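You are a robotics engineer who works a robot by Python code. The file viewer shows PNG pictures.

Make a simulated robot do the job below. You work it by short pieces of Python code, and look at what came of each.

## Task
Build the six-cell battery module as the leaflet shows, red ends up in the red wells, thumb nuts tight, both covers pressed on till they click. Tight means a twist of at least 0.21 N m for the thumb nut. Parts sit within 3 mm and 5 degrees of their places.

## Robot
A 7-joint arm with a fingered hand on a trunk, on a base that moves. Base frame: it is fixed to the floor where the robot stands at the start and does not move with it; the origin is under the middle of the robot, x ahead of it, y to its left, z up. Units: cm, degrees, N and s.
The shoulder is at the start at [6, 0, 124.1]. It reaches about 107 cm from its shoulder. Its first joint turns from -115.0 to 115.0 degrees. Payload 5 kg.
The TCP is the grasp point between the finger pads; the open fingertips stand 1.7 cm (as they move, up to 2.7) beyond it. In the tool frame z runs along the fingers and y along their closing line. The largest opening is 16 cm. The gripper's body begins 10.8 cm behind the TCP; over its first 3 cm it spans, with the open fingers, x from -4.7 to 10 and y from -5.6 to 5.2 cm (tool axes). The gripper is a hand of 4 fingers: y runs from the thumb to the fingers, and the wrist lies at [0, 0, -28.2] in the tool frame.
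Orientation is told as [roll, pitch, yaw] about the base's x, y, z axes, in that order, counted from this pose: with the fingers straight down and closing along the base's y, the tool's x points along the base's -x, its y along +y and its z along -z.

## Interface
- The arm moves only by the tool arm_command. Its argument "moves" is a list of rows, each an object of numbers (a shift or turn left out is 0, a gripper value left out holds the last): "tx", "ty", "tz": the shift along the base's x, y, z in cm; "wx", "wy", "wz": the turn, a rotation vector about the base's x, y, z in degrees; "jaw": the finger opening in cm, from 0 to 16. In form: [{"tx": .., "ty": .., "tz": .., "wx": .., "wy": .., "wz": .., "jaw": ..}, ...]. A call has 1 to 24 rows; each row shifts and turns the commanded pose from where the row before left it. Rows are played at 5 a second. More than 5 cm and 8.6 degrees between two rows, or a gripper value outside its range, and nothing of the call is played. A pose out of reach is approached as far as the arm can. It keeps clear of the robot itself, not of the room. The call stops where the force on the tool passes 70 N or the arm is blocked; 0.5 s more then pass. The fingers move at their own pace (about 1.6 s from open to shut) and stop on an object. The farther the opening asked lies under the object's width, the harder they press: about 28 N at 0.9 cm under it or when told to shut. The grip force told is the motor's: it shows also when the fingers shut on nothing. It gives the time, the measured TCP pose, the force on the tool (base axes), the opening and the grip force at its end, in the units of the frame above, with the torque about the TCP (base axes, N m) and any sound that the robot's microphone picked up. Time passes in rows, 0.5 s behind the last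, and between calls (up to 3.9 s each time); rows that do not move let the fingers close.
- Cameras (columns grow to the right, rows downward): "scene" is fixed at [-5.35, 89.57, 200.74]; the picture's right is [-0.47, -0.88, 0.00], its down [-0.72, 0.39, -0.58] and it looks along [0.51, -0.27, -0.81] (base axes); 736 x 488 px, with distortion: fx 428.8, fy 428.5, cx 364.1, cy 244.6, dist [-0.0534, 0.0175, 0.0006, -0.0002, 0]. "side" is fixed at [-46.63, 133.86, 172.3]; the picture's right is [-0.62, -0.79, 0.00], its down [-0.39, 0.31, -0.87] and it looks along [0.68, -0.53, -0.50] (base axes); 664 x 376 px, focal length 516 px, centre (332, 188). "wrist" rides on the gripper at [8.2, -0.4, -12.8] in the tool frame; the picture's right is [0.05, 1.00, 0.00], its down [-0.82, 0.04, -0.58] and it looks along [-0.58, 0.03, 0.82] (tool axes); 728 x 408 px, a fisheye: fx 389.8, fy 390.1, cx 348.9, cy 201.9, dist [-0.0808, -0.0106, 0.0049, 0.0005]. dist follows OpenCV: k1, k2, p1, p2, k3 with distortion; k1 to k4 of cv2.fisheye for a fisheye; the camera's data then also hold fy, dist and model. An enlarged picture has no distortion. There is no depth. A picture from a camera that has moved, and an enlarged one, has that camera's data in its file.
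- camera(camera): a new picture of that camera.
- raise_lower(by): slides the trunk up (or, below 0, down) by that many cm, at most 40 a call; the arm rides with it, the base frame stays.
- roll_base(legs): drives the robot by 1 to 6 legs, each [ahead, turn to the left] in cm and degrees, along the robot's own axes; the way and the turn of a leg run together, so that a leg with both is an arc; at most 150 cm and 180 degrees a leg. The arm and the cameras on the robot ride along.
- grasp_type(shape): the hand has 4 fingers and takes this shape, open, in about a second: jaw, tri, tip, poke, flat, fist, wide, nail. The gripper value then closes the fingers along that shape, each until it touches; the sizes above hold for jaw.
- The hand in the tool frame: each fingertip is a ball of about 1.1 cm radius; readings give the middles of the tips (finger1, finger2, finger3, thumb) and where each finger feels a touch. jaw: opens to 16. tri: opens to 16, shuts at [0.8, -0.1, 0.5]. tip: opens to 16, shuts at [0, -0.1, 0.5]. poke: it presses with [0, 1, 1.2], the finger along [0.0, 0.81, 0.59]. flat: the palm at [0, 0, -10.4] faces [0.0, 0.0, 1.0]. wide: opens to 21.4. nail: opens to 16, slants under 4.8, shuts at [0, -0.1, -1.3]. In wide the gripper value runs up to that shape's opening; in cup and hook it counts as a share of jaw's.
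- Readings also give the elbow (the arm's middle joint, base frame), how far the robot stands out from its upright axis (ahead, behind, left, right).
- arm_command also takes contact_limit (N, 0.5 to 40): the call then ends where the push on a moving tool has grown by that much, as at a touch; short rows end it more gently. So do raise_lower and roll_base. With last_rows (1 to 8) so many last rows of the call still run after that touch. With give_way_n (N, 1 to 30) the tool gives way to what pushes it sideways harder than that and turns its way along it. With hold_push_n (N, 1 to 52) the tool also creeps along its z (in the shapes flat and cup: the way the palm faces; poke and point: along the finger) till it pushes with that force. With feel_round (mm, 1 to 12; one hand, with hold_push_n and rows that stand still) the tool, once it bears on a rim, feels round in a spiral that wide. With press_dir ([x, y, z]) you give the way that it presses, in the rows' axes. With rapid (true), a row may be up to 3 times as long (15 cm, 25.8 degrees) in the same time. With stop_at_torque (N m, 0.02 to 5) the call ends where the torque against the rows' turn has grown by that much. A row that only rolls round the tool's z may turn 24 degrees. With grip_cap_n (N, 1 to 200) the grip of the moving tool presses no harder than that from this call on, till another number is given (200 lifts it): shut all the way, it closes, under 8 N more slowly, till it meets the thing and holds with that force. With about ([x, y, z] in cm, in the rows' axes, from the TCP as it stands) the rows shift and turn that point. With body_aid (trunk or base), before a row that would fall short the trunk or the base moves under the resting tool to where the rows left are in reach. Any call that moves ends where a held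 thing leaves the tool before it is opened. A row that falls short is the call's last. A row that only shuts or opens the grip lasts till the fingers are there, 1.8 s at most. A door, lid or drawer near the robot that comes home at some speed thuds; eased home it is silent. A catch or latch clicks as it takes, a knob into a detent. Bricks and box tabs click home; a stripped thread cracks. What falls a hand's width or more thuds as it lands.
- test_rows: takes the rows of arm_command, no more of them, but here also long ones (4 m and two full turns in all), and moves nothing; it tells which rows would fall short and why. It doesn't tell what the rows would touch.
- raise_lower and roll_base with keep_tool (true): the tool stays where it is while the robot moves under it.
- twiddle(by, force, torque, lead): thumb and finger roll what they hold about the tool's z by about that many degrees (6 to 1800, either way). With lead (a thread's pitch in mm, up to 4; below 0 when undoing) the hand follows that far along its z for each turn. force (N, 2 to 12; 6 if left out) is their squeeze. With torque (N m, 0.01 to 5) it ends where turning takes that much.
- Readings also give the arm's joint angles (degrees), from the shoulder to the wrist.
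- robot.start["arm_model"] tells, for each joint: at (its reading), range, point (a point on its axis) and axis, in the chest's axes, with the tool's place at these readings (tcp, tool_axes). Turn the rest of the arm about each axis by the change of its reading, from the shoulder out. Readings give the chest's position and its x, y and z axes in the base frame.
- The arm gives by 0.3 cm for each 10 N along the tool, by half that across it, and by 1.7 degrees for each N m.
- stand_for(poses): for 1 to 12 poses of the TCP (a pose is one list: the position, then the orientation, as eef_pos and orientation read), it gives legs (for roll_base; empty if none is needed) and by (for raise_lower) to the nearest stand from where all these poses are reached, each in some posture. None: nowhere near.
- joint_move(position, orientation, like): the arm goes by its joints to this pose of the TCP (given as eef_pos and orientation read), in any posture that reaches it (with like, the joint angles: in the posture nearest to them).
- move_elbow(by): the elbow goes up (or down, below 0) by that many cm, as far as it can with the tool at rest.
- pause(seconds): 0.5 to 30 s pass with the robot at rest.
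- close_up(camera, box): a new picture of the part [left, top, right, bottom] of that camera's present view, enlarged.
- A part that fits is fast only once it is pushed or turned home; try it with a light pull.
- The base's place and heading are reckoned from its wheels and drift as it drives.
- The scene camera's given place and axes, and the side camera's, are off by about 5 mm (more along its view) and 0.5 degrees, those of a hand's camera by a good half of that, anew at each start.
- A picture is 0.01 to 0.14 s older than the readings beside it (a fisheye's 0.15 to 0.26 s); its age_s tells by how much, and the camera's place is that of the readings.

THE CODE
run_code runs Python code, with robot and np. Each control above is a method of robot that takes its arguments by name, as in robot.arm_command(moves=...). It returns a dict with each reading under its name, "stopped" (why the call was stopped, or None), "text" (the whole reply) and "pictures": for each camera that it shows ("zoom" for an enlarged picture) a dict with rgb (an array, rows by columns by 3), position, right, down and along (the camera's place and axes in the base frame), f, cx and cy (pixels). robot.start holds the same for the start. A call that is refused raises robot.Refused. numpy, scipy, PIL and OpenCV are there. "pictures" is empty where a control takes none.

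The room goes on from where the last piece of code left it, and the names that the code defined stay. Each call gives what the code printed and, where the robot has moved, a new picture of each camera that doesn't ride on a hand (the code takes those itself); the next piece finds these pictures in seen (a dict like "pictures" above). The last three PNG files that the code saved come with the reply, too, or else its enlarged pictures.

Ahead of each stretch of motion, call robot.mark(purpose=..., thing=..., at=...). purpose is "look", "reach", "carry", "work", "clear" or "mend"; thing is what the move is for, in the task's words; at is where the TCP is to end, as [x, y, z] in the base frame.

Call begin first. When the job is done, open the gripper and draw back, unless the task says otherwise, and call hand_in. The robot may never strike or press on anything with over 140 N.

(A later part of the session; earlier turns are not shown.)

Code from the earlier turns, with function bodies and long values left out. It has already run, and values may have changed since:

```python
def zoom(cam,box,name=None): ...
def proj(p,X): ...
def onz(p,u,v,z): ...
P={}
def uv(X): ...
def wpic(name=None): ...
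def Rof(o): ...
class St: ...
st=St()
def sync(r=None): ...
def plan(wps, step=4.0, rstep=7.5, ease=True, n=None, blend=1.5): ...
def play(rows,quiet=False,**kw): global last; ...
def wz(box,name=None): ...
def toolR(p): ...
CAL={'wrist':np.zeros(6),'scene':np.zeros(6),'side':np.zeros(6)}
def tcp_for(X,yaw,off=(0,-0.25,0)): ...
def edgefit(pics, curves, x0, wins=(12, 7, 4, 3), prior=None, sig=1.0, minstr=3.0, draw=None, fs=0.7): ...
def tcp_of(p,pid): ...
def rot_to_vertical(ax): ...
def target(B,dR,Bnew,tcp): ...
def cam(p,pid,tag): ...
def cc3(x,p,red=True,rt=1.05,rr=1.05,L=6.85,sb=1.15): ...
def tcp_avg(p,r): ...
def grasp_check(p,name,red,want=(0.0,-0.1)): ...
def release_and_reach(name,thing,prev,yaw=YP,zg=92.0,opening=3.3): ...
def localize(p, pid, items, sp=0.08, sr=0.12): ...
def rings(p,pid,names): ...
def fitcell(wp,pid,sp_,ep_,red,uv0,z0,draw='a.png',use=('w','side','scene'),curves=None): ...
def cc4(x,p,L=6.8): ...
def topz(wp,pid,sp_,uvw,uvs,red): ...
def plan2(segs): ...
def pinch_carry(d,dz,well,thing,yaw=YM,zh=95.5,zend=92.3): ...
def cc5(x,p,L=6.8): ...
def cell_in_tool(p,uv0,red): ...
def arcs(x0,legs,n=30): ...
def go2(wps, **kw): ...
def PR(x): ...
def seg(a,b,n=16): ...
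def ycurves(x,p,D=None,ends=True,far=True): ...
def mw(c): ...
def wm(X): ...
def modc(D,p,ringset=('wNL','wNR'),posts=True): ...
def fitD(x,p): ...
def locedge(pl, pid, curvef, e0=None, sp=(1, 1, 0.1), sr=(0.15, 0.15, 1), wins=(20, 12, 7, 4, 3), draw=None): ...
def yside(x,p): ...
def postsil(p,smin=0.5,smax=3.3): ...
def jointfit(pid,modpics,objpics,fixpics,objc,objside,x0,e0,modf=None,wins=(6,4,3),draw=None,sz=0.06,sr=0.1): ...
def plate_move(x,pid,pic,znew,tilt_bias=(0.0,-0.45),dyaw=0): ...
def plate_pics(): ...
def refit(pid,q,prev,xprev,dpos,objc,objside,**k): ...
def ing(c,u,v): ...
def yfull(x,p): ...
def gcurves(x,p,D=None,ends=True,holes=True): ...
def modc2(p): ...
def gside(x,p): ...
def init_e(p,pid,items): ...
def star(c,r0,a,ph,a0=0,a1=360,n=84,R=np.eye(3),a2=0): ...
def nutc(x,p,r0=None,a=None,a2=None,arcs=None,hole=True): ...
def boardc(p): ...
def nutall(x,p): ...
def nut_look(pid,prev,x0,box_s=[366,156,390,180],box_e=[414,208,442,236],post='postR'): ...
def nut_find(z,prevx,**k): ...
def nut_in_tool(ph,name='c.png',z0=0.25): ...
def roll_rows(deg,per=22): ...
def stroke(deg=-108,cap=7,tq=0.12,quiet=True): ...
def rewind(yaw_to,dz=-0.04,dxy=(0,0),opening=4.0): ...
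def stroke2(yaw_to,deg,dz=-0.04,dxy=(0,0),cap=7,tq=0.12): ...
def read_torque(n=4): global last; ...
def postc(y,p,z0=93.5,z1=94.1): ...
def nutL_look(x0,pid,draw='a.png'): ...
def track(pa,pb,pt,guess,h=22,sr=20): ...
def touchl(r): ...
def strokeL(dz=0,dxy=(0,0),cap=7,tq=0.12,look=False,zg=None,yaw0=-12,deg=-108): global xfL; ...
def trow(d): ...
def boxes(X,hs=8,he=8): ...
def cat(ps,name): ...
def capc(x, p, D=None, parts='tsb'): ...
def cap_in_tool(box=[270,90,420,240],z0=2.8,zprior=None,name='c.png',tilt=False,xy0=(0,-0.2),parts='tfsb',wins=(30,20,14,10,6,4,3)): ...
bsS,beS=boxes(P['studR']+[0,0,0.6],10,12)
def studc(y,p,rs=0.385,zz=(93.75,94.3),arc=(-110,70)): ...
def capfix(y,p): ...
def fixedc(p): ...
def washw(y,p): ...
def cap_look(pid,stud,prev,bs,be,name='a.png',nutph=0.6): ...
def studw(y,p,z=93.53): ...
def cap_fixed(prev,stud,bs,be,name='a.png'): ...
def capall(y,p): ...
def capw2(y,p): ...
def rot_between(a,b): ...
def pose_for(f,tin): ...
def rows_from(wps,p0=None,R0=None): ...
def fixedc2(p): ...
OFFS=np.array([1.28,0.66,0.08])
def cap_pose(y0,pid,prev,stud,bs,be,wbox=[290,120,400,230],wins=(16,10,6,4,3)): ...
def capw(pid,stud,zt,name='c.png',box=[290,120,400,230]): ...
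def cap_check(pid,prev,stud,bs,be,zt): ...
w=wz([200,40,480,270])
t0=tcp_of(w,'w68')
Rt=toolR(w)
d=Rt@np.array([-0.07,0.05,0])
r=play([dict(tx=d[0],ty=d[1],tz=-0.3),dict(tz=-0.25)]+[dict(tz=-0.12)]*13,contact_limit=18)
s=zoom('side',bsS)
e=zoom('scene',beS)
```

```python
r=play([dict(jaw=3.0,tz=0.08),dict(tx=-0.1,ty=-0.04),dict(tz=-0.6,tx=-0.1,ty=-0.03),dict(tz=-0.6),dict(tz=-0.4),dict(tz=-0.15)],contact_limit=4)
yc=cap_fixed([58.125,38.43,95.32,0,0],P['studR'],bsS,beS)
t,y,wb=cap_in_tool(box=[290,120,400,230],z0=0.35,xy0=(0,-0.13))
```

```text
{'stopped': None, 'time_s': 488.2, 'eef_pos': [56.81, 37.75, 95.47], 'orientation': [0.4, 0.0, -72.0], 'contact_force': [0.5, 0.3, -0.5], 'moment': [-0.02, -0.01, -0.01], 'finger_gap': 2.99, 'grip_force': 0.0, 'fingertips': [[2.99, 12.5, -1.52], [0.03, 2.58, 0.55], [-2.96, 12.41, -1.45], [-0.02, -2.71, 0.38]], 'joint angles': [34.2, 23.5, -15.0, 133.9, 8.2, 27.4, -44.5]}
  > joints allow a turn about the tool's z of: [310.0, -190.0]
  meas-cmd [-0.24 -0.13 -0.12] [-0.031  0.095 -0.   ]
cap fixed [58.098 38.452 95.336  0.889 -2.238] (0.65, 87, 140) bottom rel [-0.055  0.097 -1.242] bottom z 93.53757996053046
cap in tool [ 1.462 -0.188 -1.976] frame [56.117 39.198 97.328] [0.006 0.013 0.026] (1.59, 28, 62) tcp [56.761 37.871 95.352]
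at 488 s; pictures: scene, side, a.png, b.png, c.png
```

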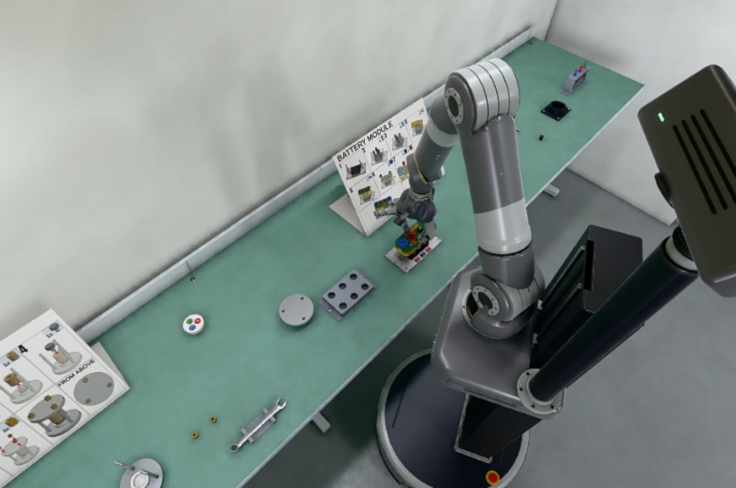

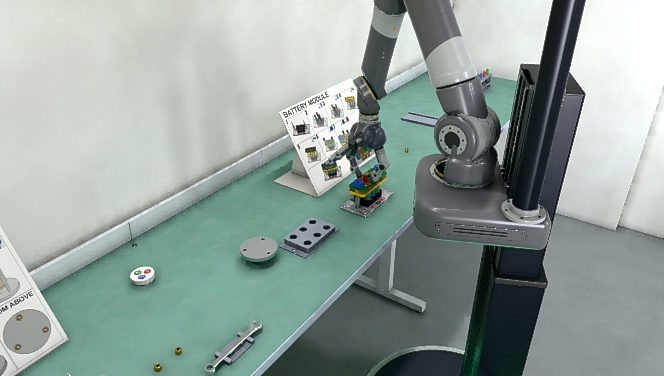

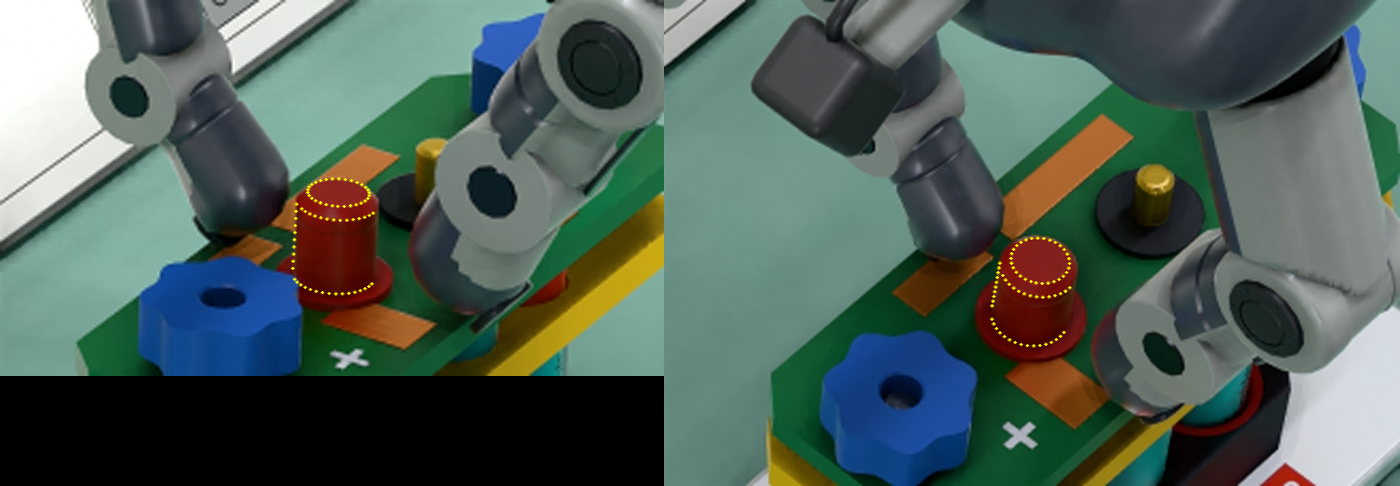

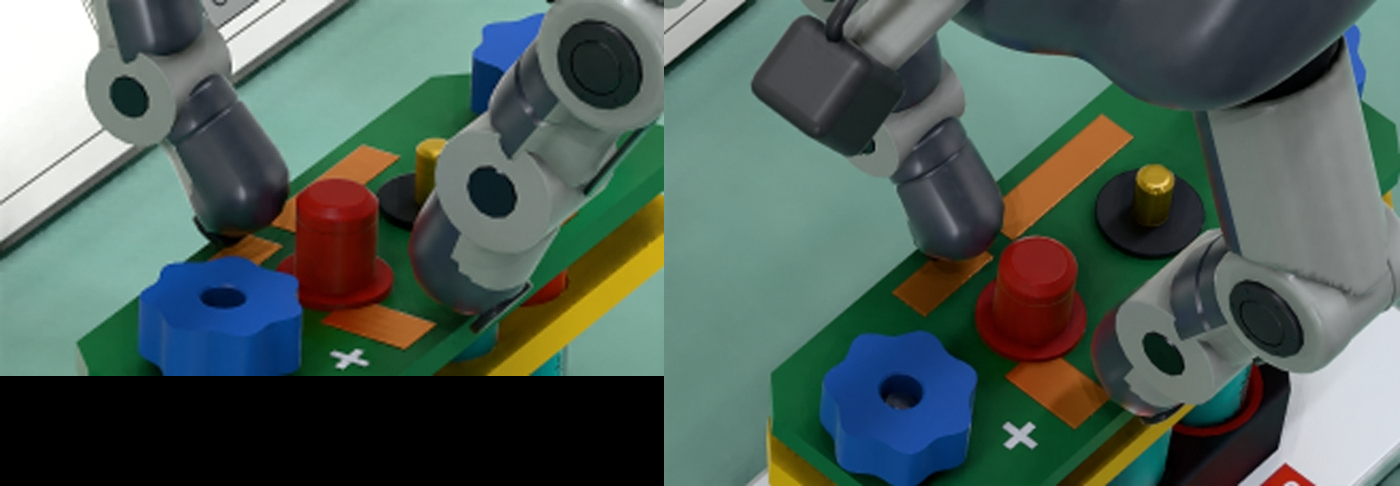

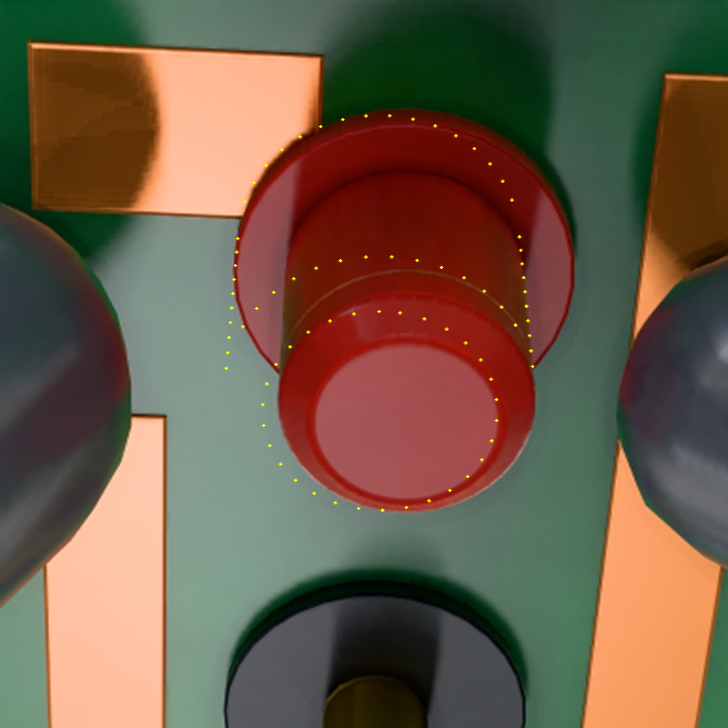

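```python
r=play([dict(tx=0.18,ty=0.06),dict(jaw=0.6),dict()],grip_cap_n=5,quiet=True); print(r['eef_pos'],r['contact_force'],r['finger_gap'],r['grip_force'],touchl(r),r['stopped'])
r=play([dict(tz=0.06)]*3+[dict(),dict()],contact_limit=4)
yc=cap_fixed([58.125,38.43,95.32,0,0],P['studR'],bsS,beS); wb=wz([290,120,400,230],'c.png')
```

```text
[56.94, 37.83, 95.42] [0.3, 0.1, 0.5] 1.45 5.2 ['touch: [-, [-0.04, 0.79, 0.62], -, [-0.02, -0.85, 0.42]]'] None
{'stopped': None, 'time_s': 491.0, 'eef_pos': [57.11, 37.83, 95.56], 'orientation': [0.4, 0.0, -72.0], 'contact_force': [0.0, 0.6, -1.9], 'moment': [0.01, -0.01, -0.04], 'finger_gap': 1.37, 'grip_force': 5.0, 'fingertips': [[3.01, 10.09, 0.2], [0.0, 1.56, 0.57], [-3.03, 10.02, 0.21], [-0.05, -1.87, 0.34]], 'joint angles': [34.0, 23.6, -15.0, 133.5, 8.0, 27.8, -44.4]}
  > mean force: [-0.13, -0.2, -1.67]
  > touch: [-, [-0.01, 0.87, 0.57], -, [-0.02, -0.77, 0.48]]
  > joints allow a turn about the tool's z of: [310.0, -190.0]
  meas-cmd [-0.12 -0.11 -0.21] [-0.031  0.095 -0.   ]
cap fixed [58.146 38.425 95.305  0.181 -0.782] (0.68, 91, 137) bottom rel [ 0.015  0.025 -1.275] bottom z 93.50509811136052
at 491 s; pictures: scene, side, a.png, b.png, c.png
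```

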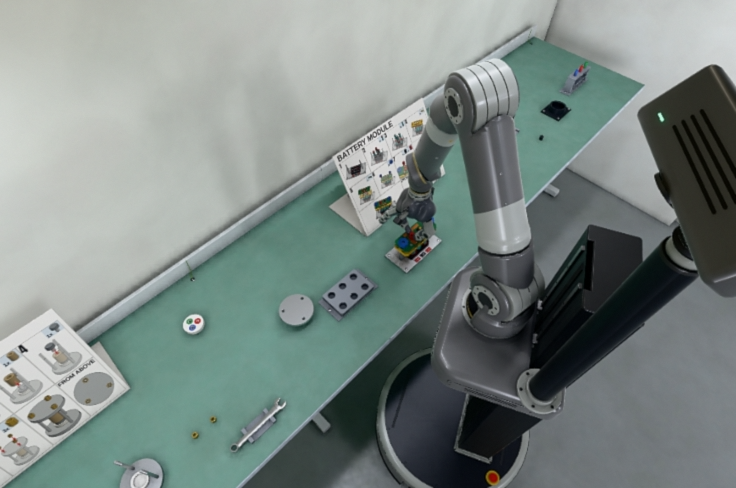

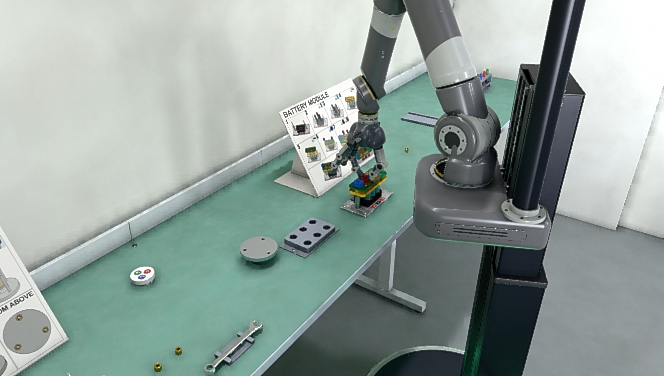

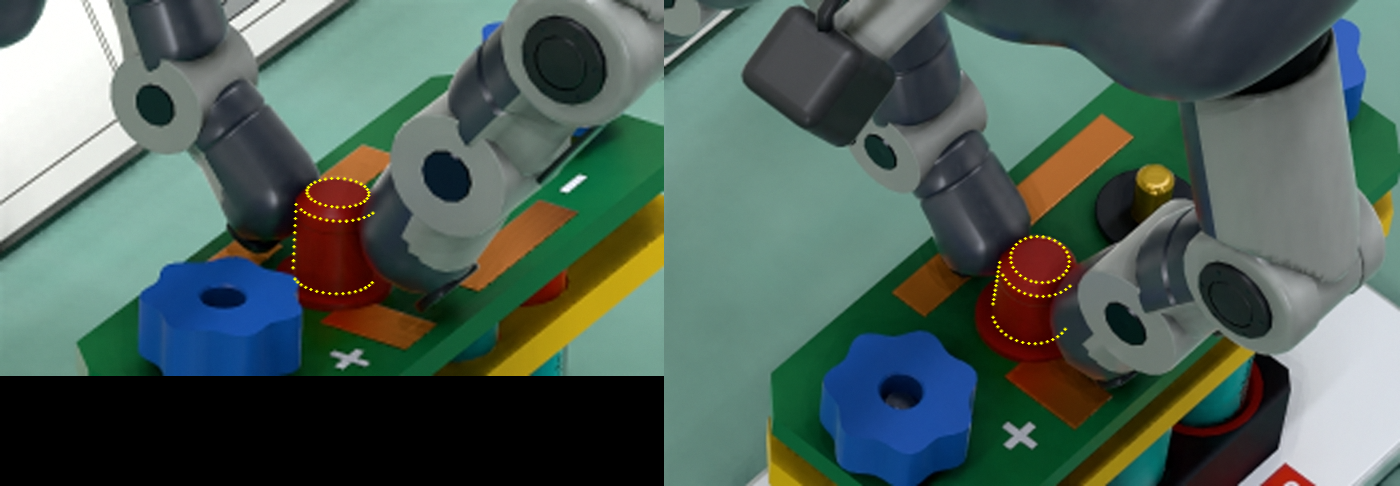

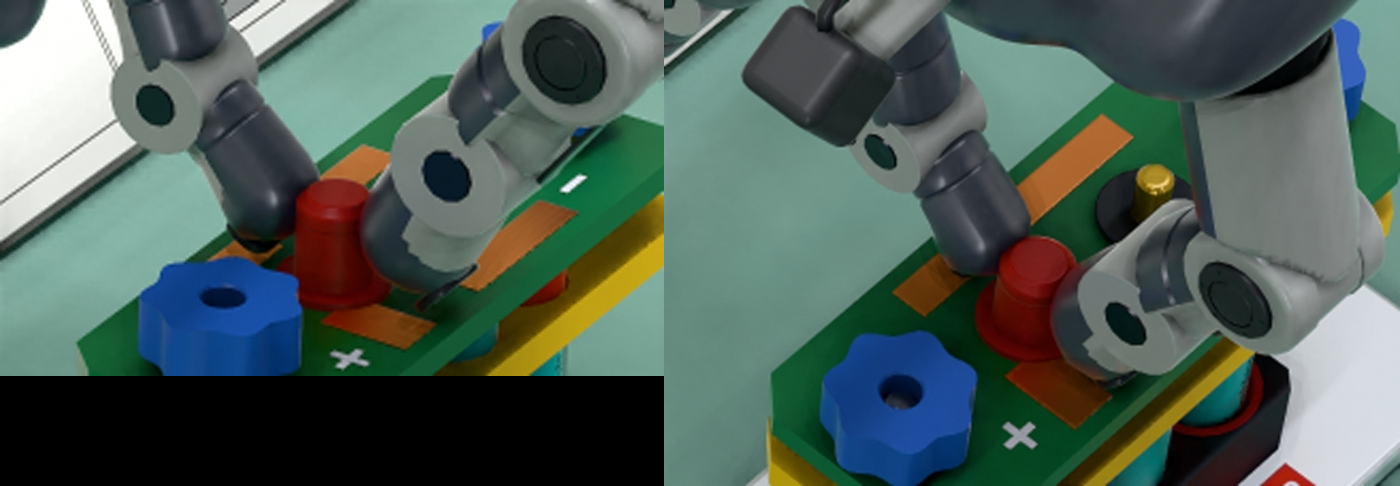

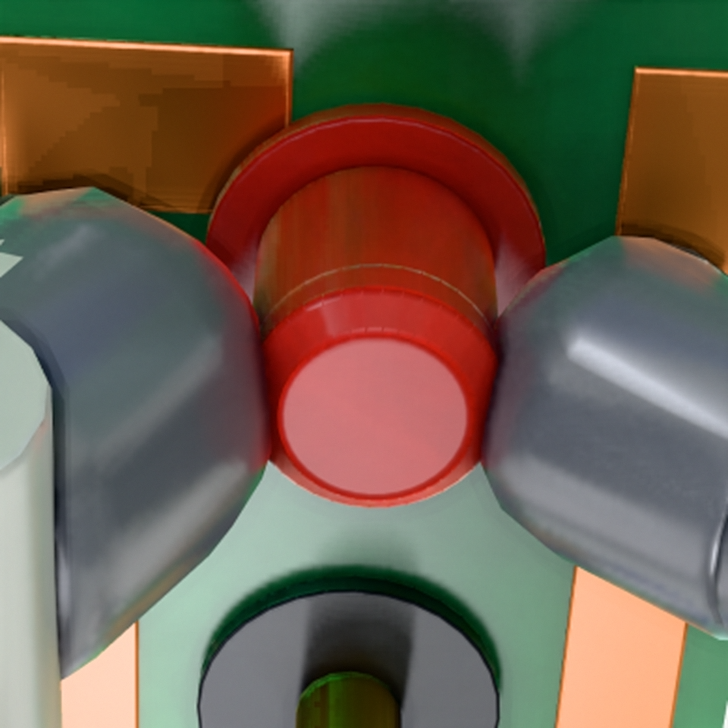

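```python
bsK,beK=boxes(P['blackcap']-[0,0,0.8]); eK=zoom('scene',beK); pf=[cam(eK,'scene','scene')]
y,sd,q=edgefit(pf,lambda y,p:capc([*y,86.75,0,0],p,None,'tfsb'),P['blackcap'][:2]+[-0.2,0.3],wins=(14,8,6,4,3),minstr=0.6,draw='a.png'); print(y,q,uv([*y,86.75])); KC=np.array([*y,86.75])
zk=zoom('scene',[470,80,590,170],'b.png')
ck=cam(zk,'scene','scene')
poses=[[*(KC[:2]-OFFS[:2]),86.9,0,0,-100],[*(P['studB'][:2]-OFFS[:2]),95.5,0,0,-72],[*(P['studB'][:2]-OFFS[:2]),100,0,0,-72]]
print(robot.stand_for(poses=[[float(v) for v in p_] for p_ in poses]))
b0=(14.64+1.1,37.57+0.5,42.4); print(uv([b0[0],b0[1],0]))
for legs in ([[0,-117],[37,0],[0,42]],[[0,-120],[30,6],[7,36]]):
    A=arcs(b0,legs); Q=np.array([uv([a[0],a[1],0]) for a in A]); print(legs,Q[:,0].max(),Q[-1],A[-1],A[-1,2]-16.4)
    sh=A[-1,:2]+6*np.array([np.cos(np.radians(A[-1,2])),np.sin(np.radians(A[-1,2]))])
    for X in (KC,P['studB']): d=X[:2]-sh; print('  ',np.linalg.norm(d),np.degrees(np.arctan2(d[1],d[0]))-A[-1,2])
```

```text
[ 81.397 -38.922] (0.53, 59, 80) [ 67.096 -60.32   86.75 ]
{'stopped': None, 'text': 'legs: [[0.0, 78.7], [-38.24, 0.0], [0.0, -78.7]]\nby: 0.0', 'legs': [[0.0, 78.7], [-38.24, 0.0], [0.0, -78.7]], 'by': 0.0, 'pictures': {}}
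[25.848 32.077  0.   ]
[[0, -117], [37, 0], [0, 42]] 25.84834122126881 [25.203 -4.917  0.   ] [ 25.566   2.398 -32.6  ] -48.999999999999986
   63.473487175082134 -4.273630480886645
   45.69817044403739 83.7596700239128
[[0, -120], [30, 6], [7, 36]] 27.680003854440436 [27.68  -4.375  0.   ] [ 27.789   3.618 -35.6  ] -51.99999999999982
   62.443403720859905 -3.105573517800508
   43.67799597688266 88.06220152305423
at 491 s; pictures: scene, side, a.png, b.png
```

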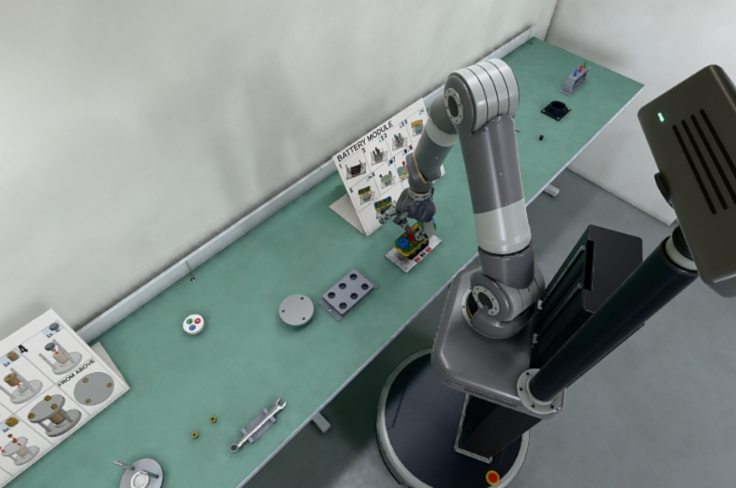

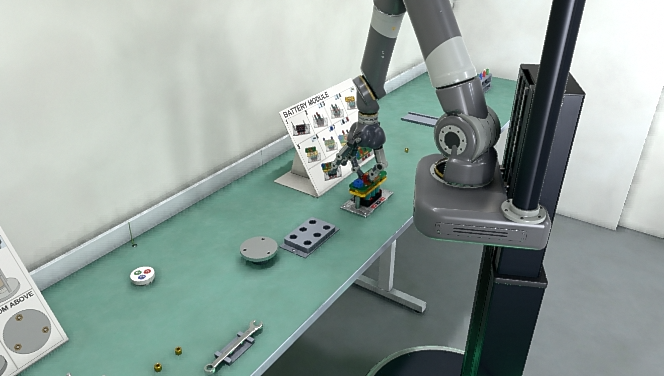

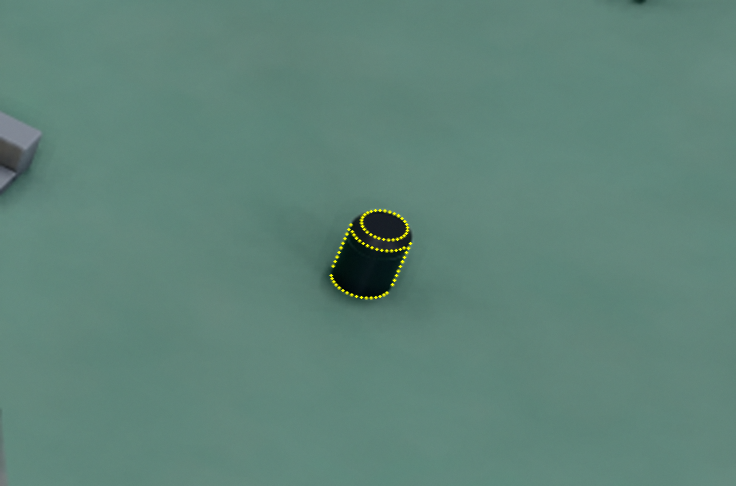

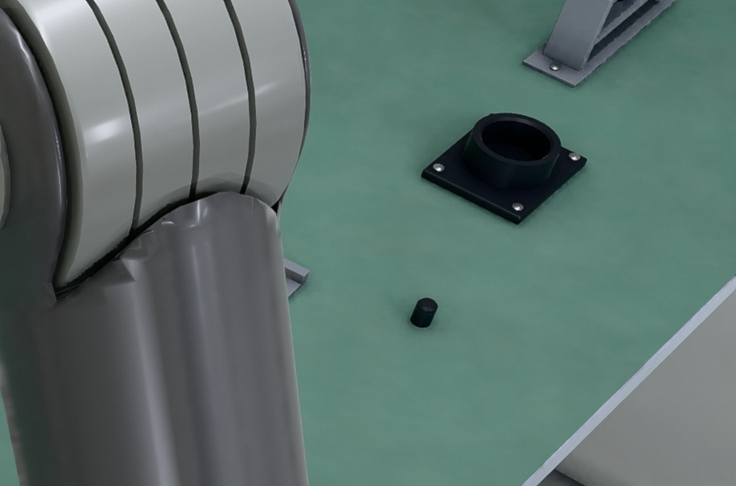

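```python
robot.mark(purpose='clear',thing='red cover',at=[55.5,36.3,102.5])
r=play([dict(jaw=2.9),dict(tz=0.8),dict(tz=1.8),dict(tz=2.2,tx=-0.6,ty=-0.6),dict(tz=1.5,tx=-0.7,ty=-0.7),dict(tz=0.6,tx=-0.3,ty=-0.3)],quiet=True); print(r['eef_pos'],r['contact_force'],r['stopped'])
yc=cap_fixed([58.125,38.43,95.32,0,0],P['studR'],bsS,beS)
if abs(yc[2]-95.32)<0.08 and not r['stopped']:
    robot.mark(purpose='reach',thing='black cover',at=[80.3,-39.4,86.9])
    last=robot.roll_base(legs=[[0,-117.5],[37,0],[0,50]]); print(last['text']); sync(last)
```

```text
[55.47, 36.28, 102.65] [-0.4, -0.2, -0.1] None
cap fixed [58.105 38.452 95.33   1.324 -1.535] (0.77, 79, 140) bottom rel [-0.061  0.076 -1.249] bottom z 93.53089504265365
time_s: 503.1
eef_pos: [37.18, -36.31, 102.64]
orientation: [0.0, -0.1, -140.7]
contact_force: [-0.5, -0.9, -0.6]
moment: [0.01, -0.02, 0.04]
finger_gap: 2.85
grip_force: 0.1
shape: tip
fingertips: [[3.04, 12.37, -1.48], [0.01, 2.41, 0.55], [-3.06, 12.51, -1.45], [-0.02, -2.69, 0.48]]
joint angles: [31.1, 12.2, -20.5, 134.6, -2.8, 39.6, -42.8]
elbow: [33.72, -11.21, 161.07]
trunk travel left (down, up): [-84.9, 14.1]
robot x, y, heading: [23.27, 1.98, -25.9]
stands out: [43.8, 30.2, 34.5, 37.9]
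chest position: [23.22, 2.09, 123.96]
chest axes: [[0.899, -0.438, 0.0], [0.438, 0.899, 0.0001], [0.0, -0.0001, 1.0]]
at 503 s; pictures: scene, side, a.png, b.png
```

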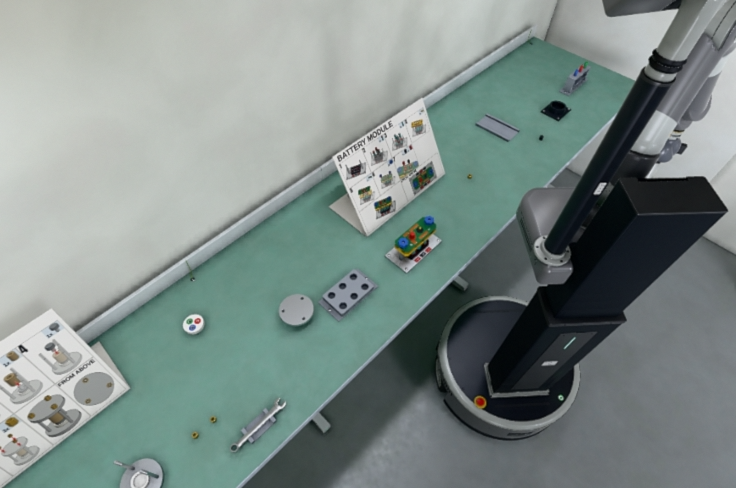

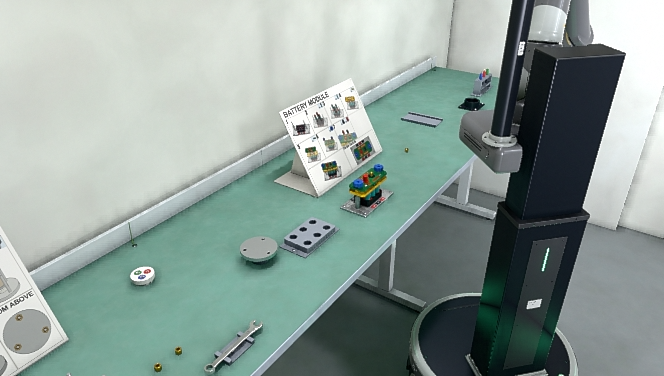

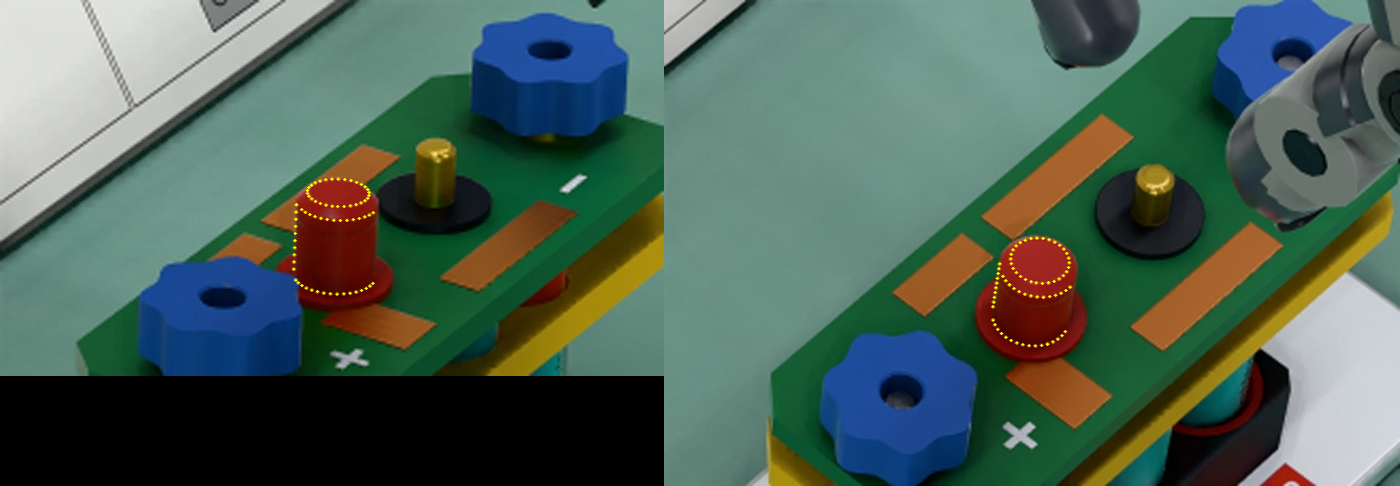

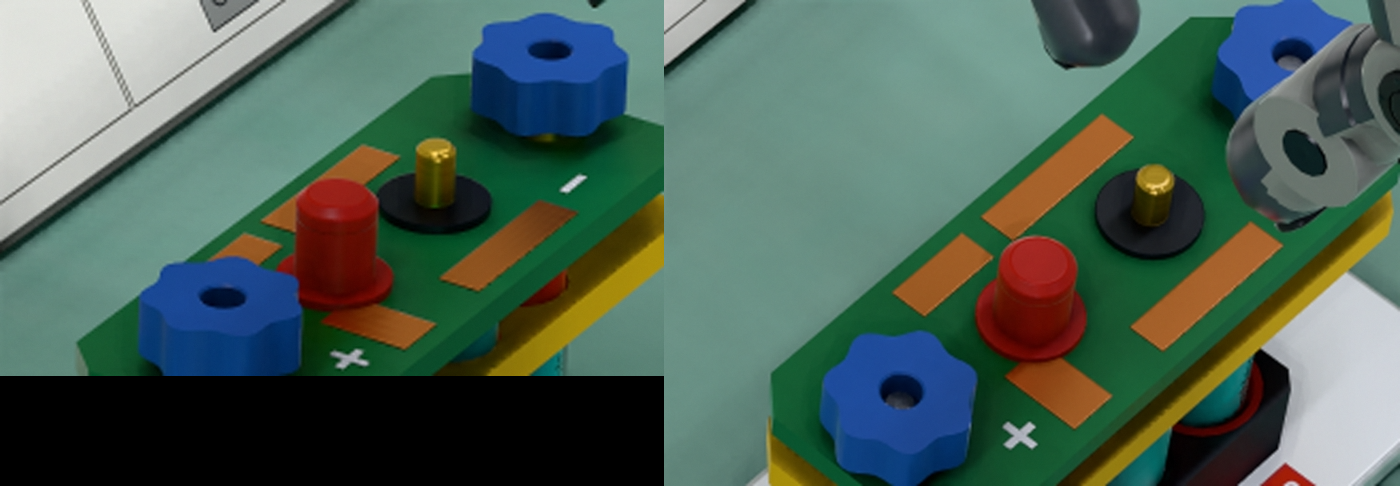

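```python
zk=zoom('scene',[470,80,590,170],'b.png'); ck=cam(zk,'scene','scene')
for n,(u,v,z) in dict(rackNR=(310,275,85.5),fixL=(422,176,85.3),fixN=(520,222,85.3),fixR=(587,158,85.3)).items():
    X=onz(ck,u,v,z); d=X-KC; print(n,X,uv(X),np.hypot(*d[:2]).round(1),np.degrees(np.arctan2(d[1],d[0])).round())
w70=wpic('c.png'); CAL['w70']=np.zeros(6); print(proj(cam(w70,'w70','w'),KC-OFFS))
```

```text
rackNR [ 89.231 -34.304  85.5  ] [ 75.915 -58.102  85.5  ] 9.1 31.0
fixL [ 94.912 -50.903  85.3  ] [ 76.679 -75.63   85.3  ] 18.1 -42.0
fixN [ 86.669 -53.874  85.3  ] [ 67.932 -76.152  85.3  ] 15.9 -71.0
fixR [ 90.397 -64.677  85.3  ] [ 68.458 -87.568  85.3  ] 27.3 -71.0
[[ 650.558 -125.334]]
at 503 s; pictures: b.png, c.png
```

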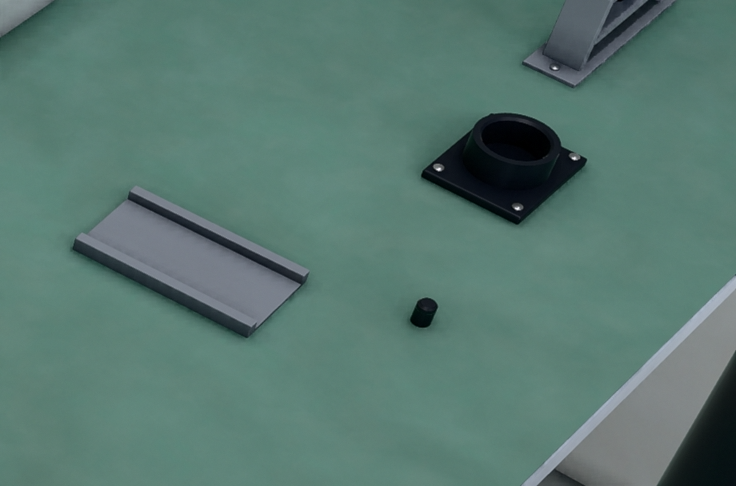

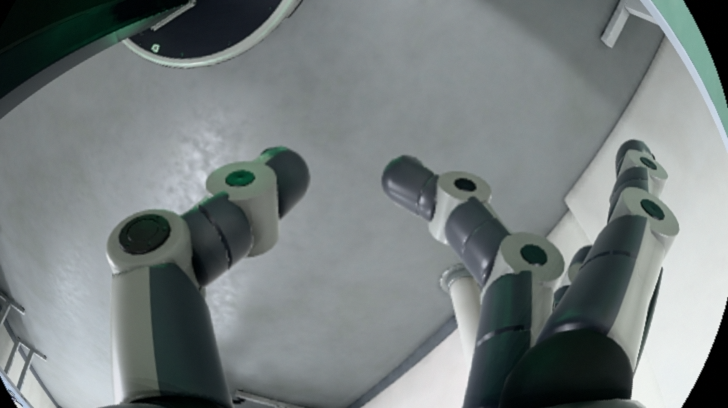

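```python
st.jaw=2.9
Tc=tcp_for(KC-OFFS,-110,(0,-0.13,0)); hov=Tc.copy(); hov[2]=90.0
p0=st.p.copy(); m=p0+(hov-p0)*0.85; m[2]=95.5
wps=[(m,[0,0,-113],2.9),(hov,[0,0,-110],2.9)]
rows=plan(wps,step=4.4,blend=4); tr=robot.test_rows(moves=rows+[dict(tz=-3.2)])['text']; print(len(rows),tr)
if tr.startswith('every'): r=go2(wps,step=4.4,blend=4)
w71=wz([230,40,470,280],'c.png')
```

```text
12 every row is in reach
fingertips at the last pose, as now bent (base frame): [[93.0, -41.0, 88.2], [82.7, -40.4, 86.1], [91.0, -46.7, 88.2], [77.8, -38.7, 86.3]]
{'stopped': None, 'time_s': 505.9, 'eef_pos': [80.44, -39.39, 90.01], 'orientation': [-0.2, -0.1, -110.2], 'contact_force': [-0.3, 0.5, 0.5], 'moment': [-0.02, 0.01, 0.0], 'finger_gap': 2.85, 'grip_force': 0.1, 'fingertips': [[3.04, 12.37, -1.48], [0.01, 2.41, 0.55], [-3.06, 12.51, -1.45], [-0.02, -2.69, 0.48]], 'joint angles': [7.8, 55.2, -5.0, 79.4, -8.4, 53.4, -34.6]}
  > joints allow a turn about the tool's z of: [260.0, -160.0]
  meas-cmd [0.201 0.236 0.01 ] [-0.025  0.222 -0.2  ]
at 506 s; pictures: scene, side, c.png
```

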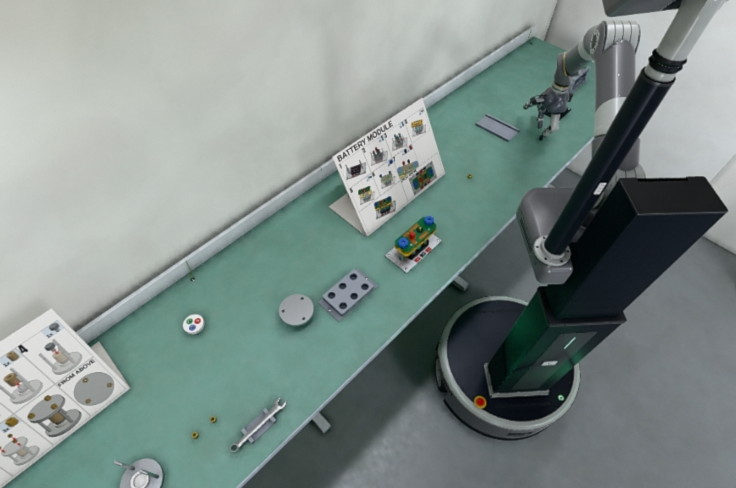

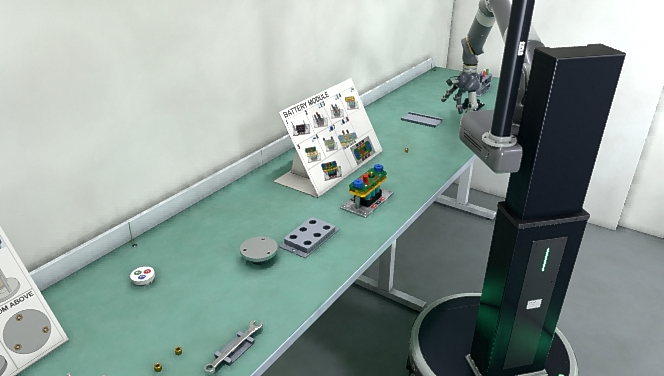

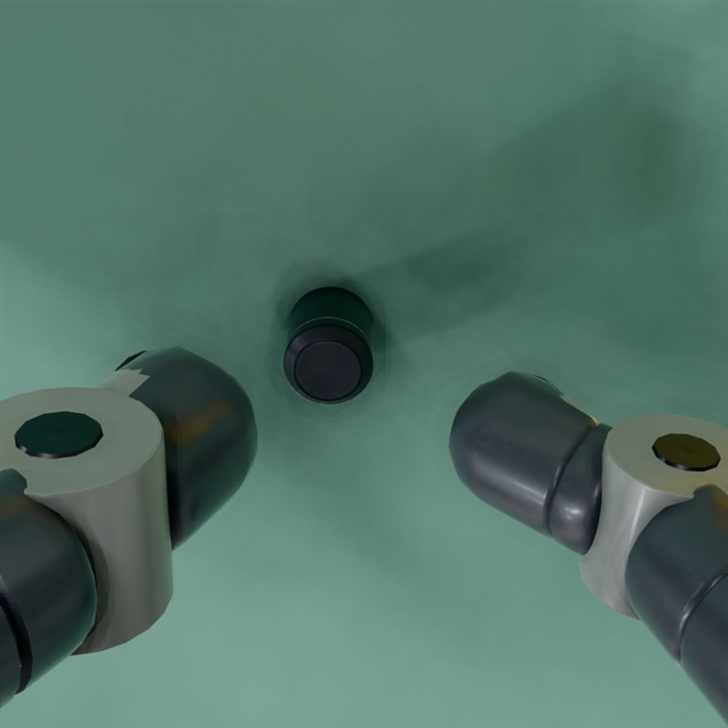

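```python
c=cam(w71,'x','w'); X=onz(c,328,371,86.72); tin=toolR(w71).T@(X-tcp_of(w71,'x')); print(X,tin)
t,y,wb=cap_in_tool(xy0=tin[:2],z0=tin[2],zprior=(86.72,0.03),wins=(12,8,6,4,3))
print(tcp_of(wb,'x'))
```

```text
[ 79.809 -39.527  86.72 ] [-0.343 -0.602  3.182]
cap in tool [-0.425 -0.6    3.303] frame [ 79.783 -39.605  86.599] [0.01  0.025 0.056] (0.75, 47, 81) tcp [ 80.495 -39.422  89.902]
[ 80.495 -39.422  89.902]
at 506 s; pictures: c.png
```

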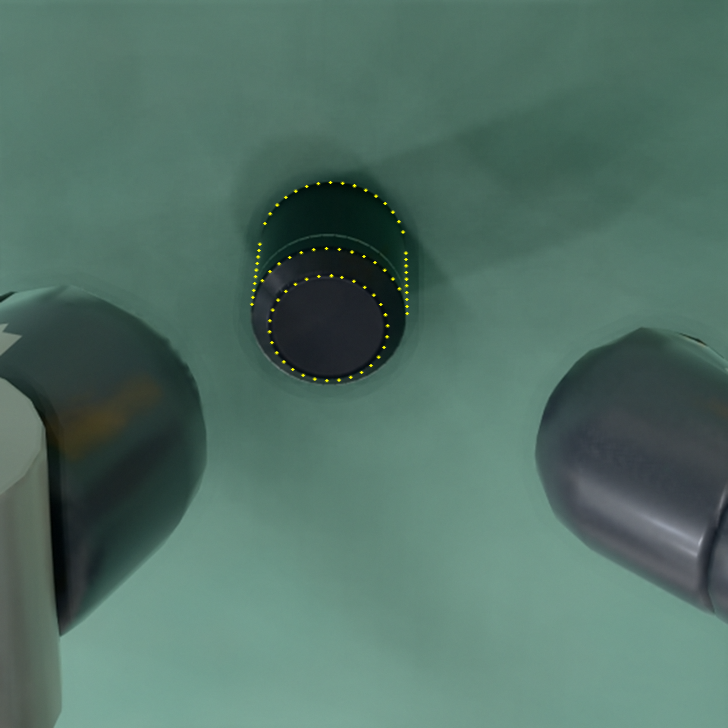

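```python
d=Rof([0,0,-110])@np.array([-0.34,-0.47,0])
rows=[dict(tx=d[0]*0.5,ty=d[1]*0.5,tz=-0.45)]*2+[dict(tz=-0.5)]*3+[dict(tz=-0.3)]+[dict(tz=-0.1)]*8
r=play(rows,contact_limit=2.2)
t,y,wb=cap_in_tool(box=[290,130,400,240],z0=0.1,xy0=(0,-0.13))
```

```text
{'stopped': "stopped in row 11: the force on the tool changed by as much as was asked; the commanded pose now lies on the row's line, as far along as the tool got", 'time_s': 508.7, 'eef_pos': [79.69, -39.78, 86.78], 'orientation': [-0.1, -0.1, -110.2], 'contact_force': [-0.4, -0.7, 0.9], 'moment': [-0.01, 0.02, 0.05], 'finger_gap': 2.88, 'grip_force': 0.1, 'fingertips': [[3.04, 12.37, -1.48], [0.01, 2.41, 0.55], [-3.06, 12.51, -1.45], [-0.02, -2.69, 0.48]], 'joint angles': [8.6, 58.0, -4.6, 79.3, -7.4, 50.1, -34.2]}
  > touch: [-, -, -, [-0.04, -3.08, 1.86]]
  > joints allow a turn about the tool's z of: [260.0, -160.0]
  > stopped in row 11: the force on the tool changed by as much as was asked; the commanded pose now lies on the row's line, as far along as the tool got
  meas-cmd [0.009 0.005 0.28 ] [-0.06   0.128 -0.2  ]
cap in tool [ 0.176 -0.445 -0.456] frame [ 79.554 -39.414  87.276] [0.008 0.018 0.033] (1.36, 31, 78) tcp [ 79.911 -39.732  86.82 ]
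at 509 s; pictures: scene, side, c.png
```

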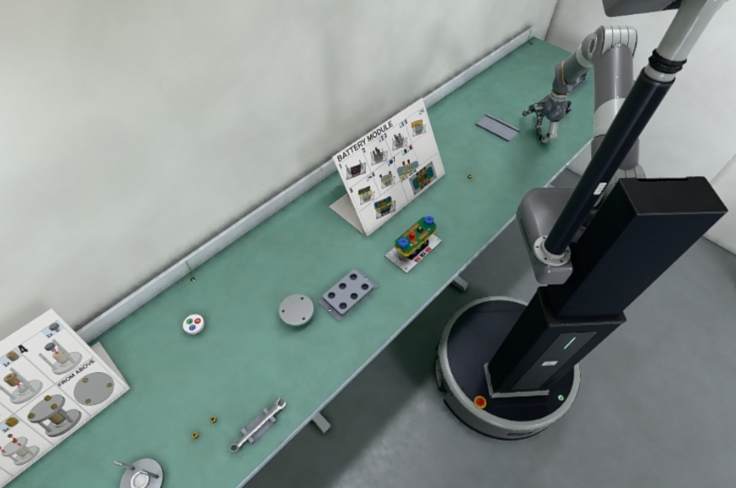

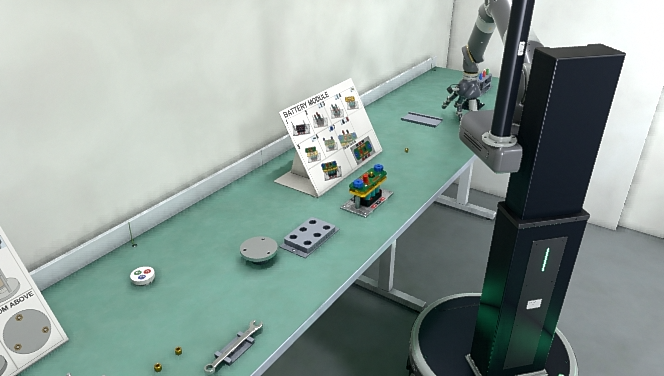

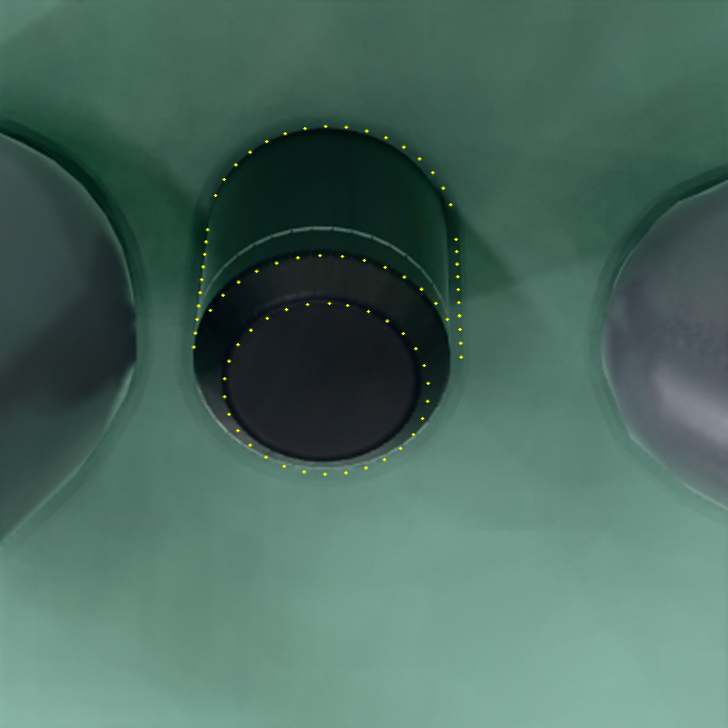

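```python
t,y,wb=cap_in_tool(box=[290,130,400,240],z0=0.07,xy0=(-0.08,-0.48),wins=(8,6,4,3))
assert abs(t[2]-0.07)<0.2
d=st.R@np.array([t[0]+0.6*(t[2]-0.07),t[1]+0.13,0]); print(d)
r=play([dict(tx=d[0],ty=d[1],tz=0.02),dict(),dict()],quiet=True); print(r['eef_pos'],r['contact_force'])
t,y,wb=cap_in_tool(box=[290,130,400,240],z0=0.07,xy0=(0,-0.15),wins=(14,10,8,6,4,3),name='b.png')
```

```text
cap in tool [-0.127 -0.473  0.102] frame [ 79.423 -39.688  86.719] [0.005 0.011 0.02 ] (0.77, 42, 80) tcp [ 79.911 -39.732  86.82 ]
[-0.36   0.017  0.001]
[79.46, -39.84, 86.93] [0.2, -0.3, 1.1]
cap in tool [-0.095 -0.112  0.186] frame [ 79.515 -39.694  86.689] [0.004 0.011 0.021] (1.55, 38, 80) tcp [ 79.653 -39.644  86.875]
at 510 s; pictures: scene, side, c.png, b.png
```

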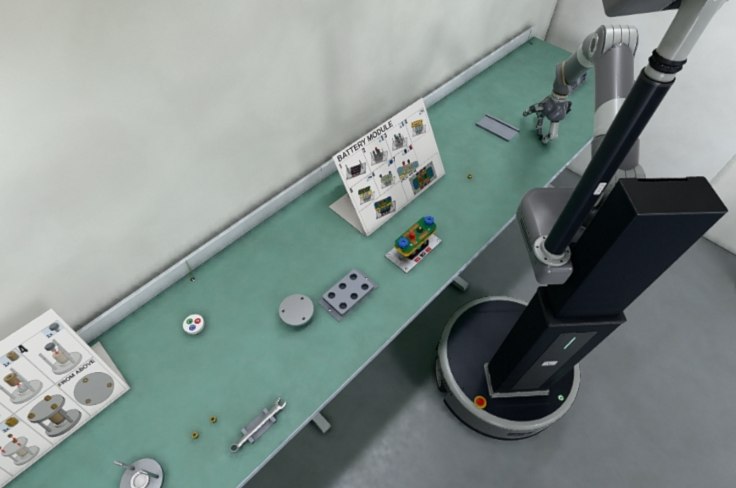

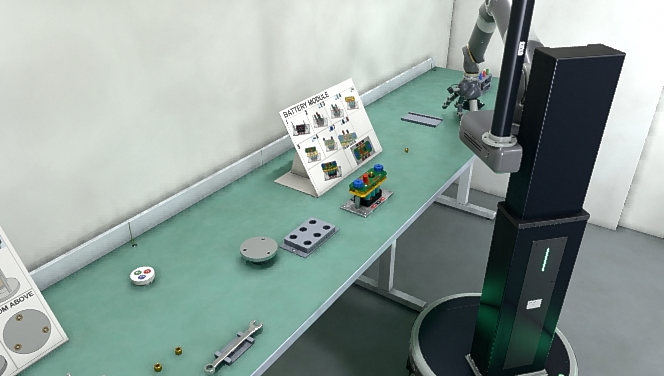

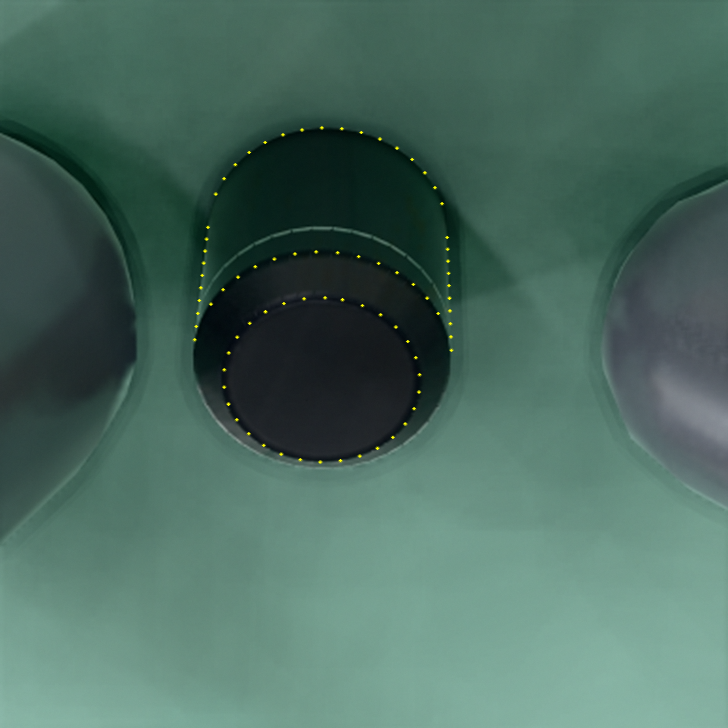

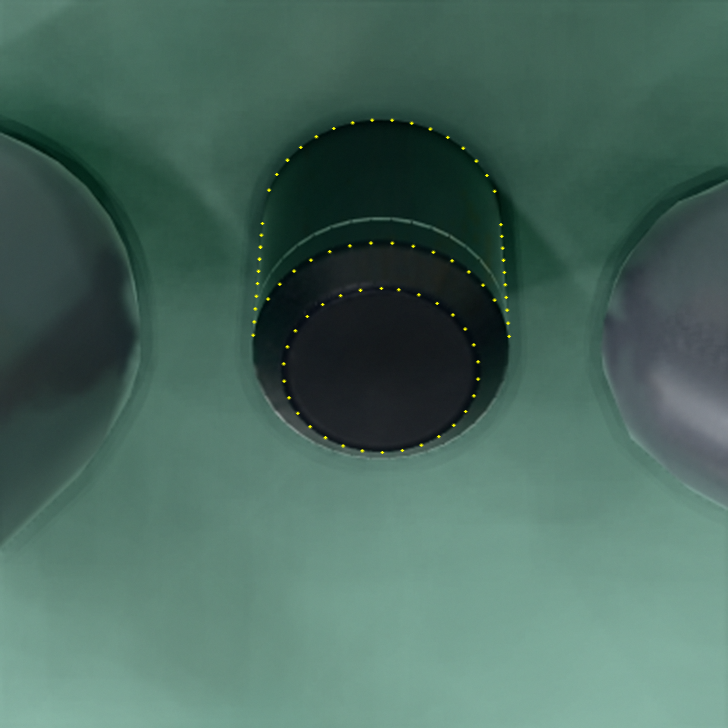

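```python
r=play([dict(jaw=0.6),dict(),dict()],grip_cap_n=4)
t,y,wb=cap_in_tool(box=[290,130,400,240],z0=0.1,xy0=(-0.03,-0.14),parts='tfb',wins=(10,6,4,3))
t,y,wb=cap_in_tool(box=[290,130,400,240],z0=t[2],xy0=t[:2],tilt=True,name='b.png',wins=(6,4,3),parts='tfb')
OFFD=np.array([1.8,0.75,0.08]); offC=np.array([-0.03,-0.14,0.1])
Tp=tcp_for(P['studB']-OFFD,-72.3,offC); Tp[2]=97.8
p0=st.p.copy()
a=p0+[0,0,1.6]; b=p0+(Tp-p0)*0.06; b[2]=93; m=p0+(Tp-p0)*0.5; m[2]=100.5; c_=Tp+(p0-Tp)*0.05; c_[2]=100
rows=plan2([([(a,[0,0,-110])],dict(n=3,ease=False)),([(b,[0,0,-108]),(m,[0,0,-90]),(c_,[0,0,-73]),(Tp,[0,0,-72.3])],dict(step=4.6,blend=3))])
l=rows[-1]; rows=rows[:-1]+[{k:v*0.8 for k,v in l.items()},{k:v*0.2 for k,v in l.items()}]
tr=robot.test_rows(moves=rows[:24])['text']; print(len(rows),tr)
```

```text
{'stopped': None, 'time_s': 511.5, 'eef_pos': [79.47, -39.84, 86.95], 'orientation': [-0.1, -0.1, -110.2], 'contact_force': [-1.1, 0.7, 0.2], 'moment': [-0.01, 0.0, 0.05], 'finger_gap': 1.25, 'grip_force': 4.1, 'fingertips': [[3.04, 10.9, -0.32], [0.0, 1.66, 0.57], [-2.96, 10.68, -0.19], [-0.02, -1.96, 0.36]], 'joint angles': [8.7, 57.6, -4.6, 80.1, -7.3, 49.5, -34.2]}
  > mean force: [-0.1, 0.11, 0.13]
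  > touch: [-, [-0.01, 0.67, 0.59], -, [-0.07, -0.93, 0.52]]
  > joints allow a turn about the tool's z of: [260.0, -160.0]
  meas-cmd [ 0.14  -0.077  0.15 ] [0. 0. 0.]
cap in tool [ 0.173 -0.181 -0.297] frame [ 79.556 -39.422  87.193] [0.006 0.016 0.029] (1.41, 21, 60) tcp [ 79.667 -39.647  86.896]
cap in tool [ 0.163 -0.181 -0.28 ] frame [ 79.553 -39.432  87.176  -0.016   0.115] [0.008 0.021 0.035 0.198 0.24 ] (1.34, 23, 60) tcp [ 79.667 -39.647  86.896]
23 every row is in reach
fingertips at the last pose, as now bent (base frame): [[67.1, 40.4, 98.3], [59.2, 34.6, 97.4], [68.8, 34.6, 98.2], [55.9, 33.6, 97.6]]
at 512 s; pictures: scene, side, c.png, b.png
```

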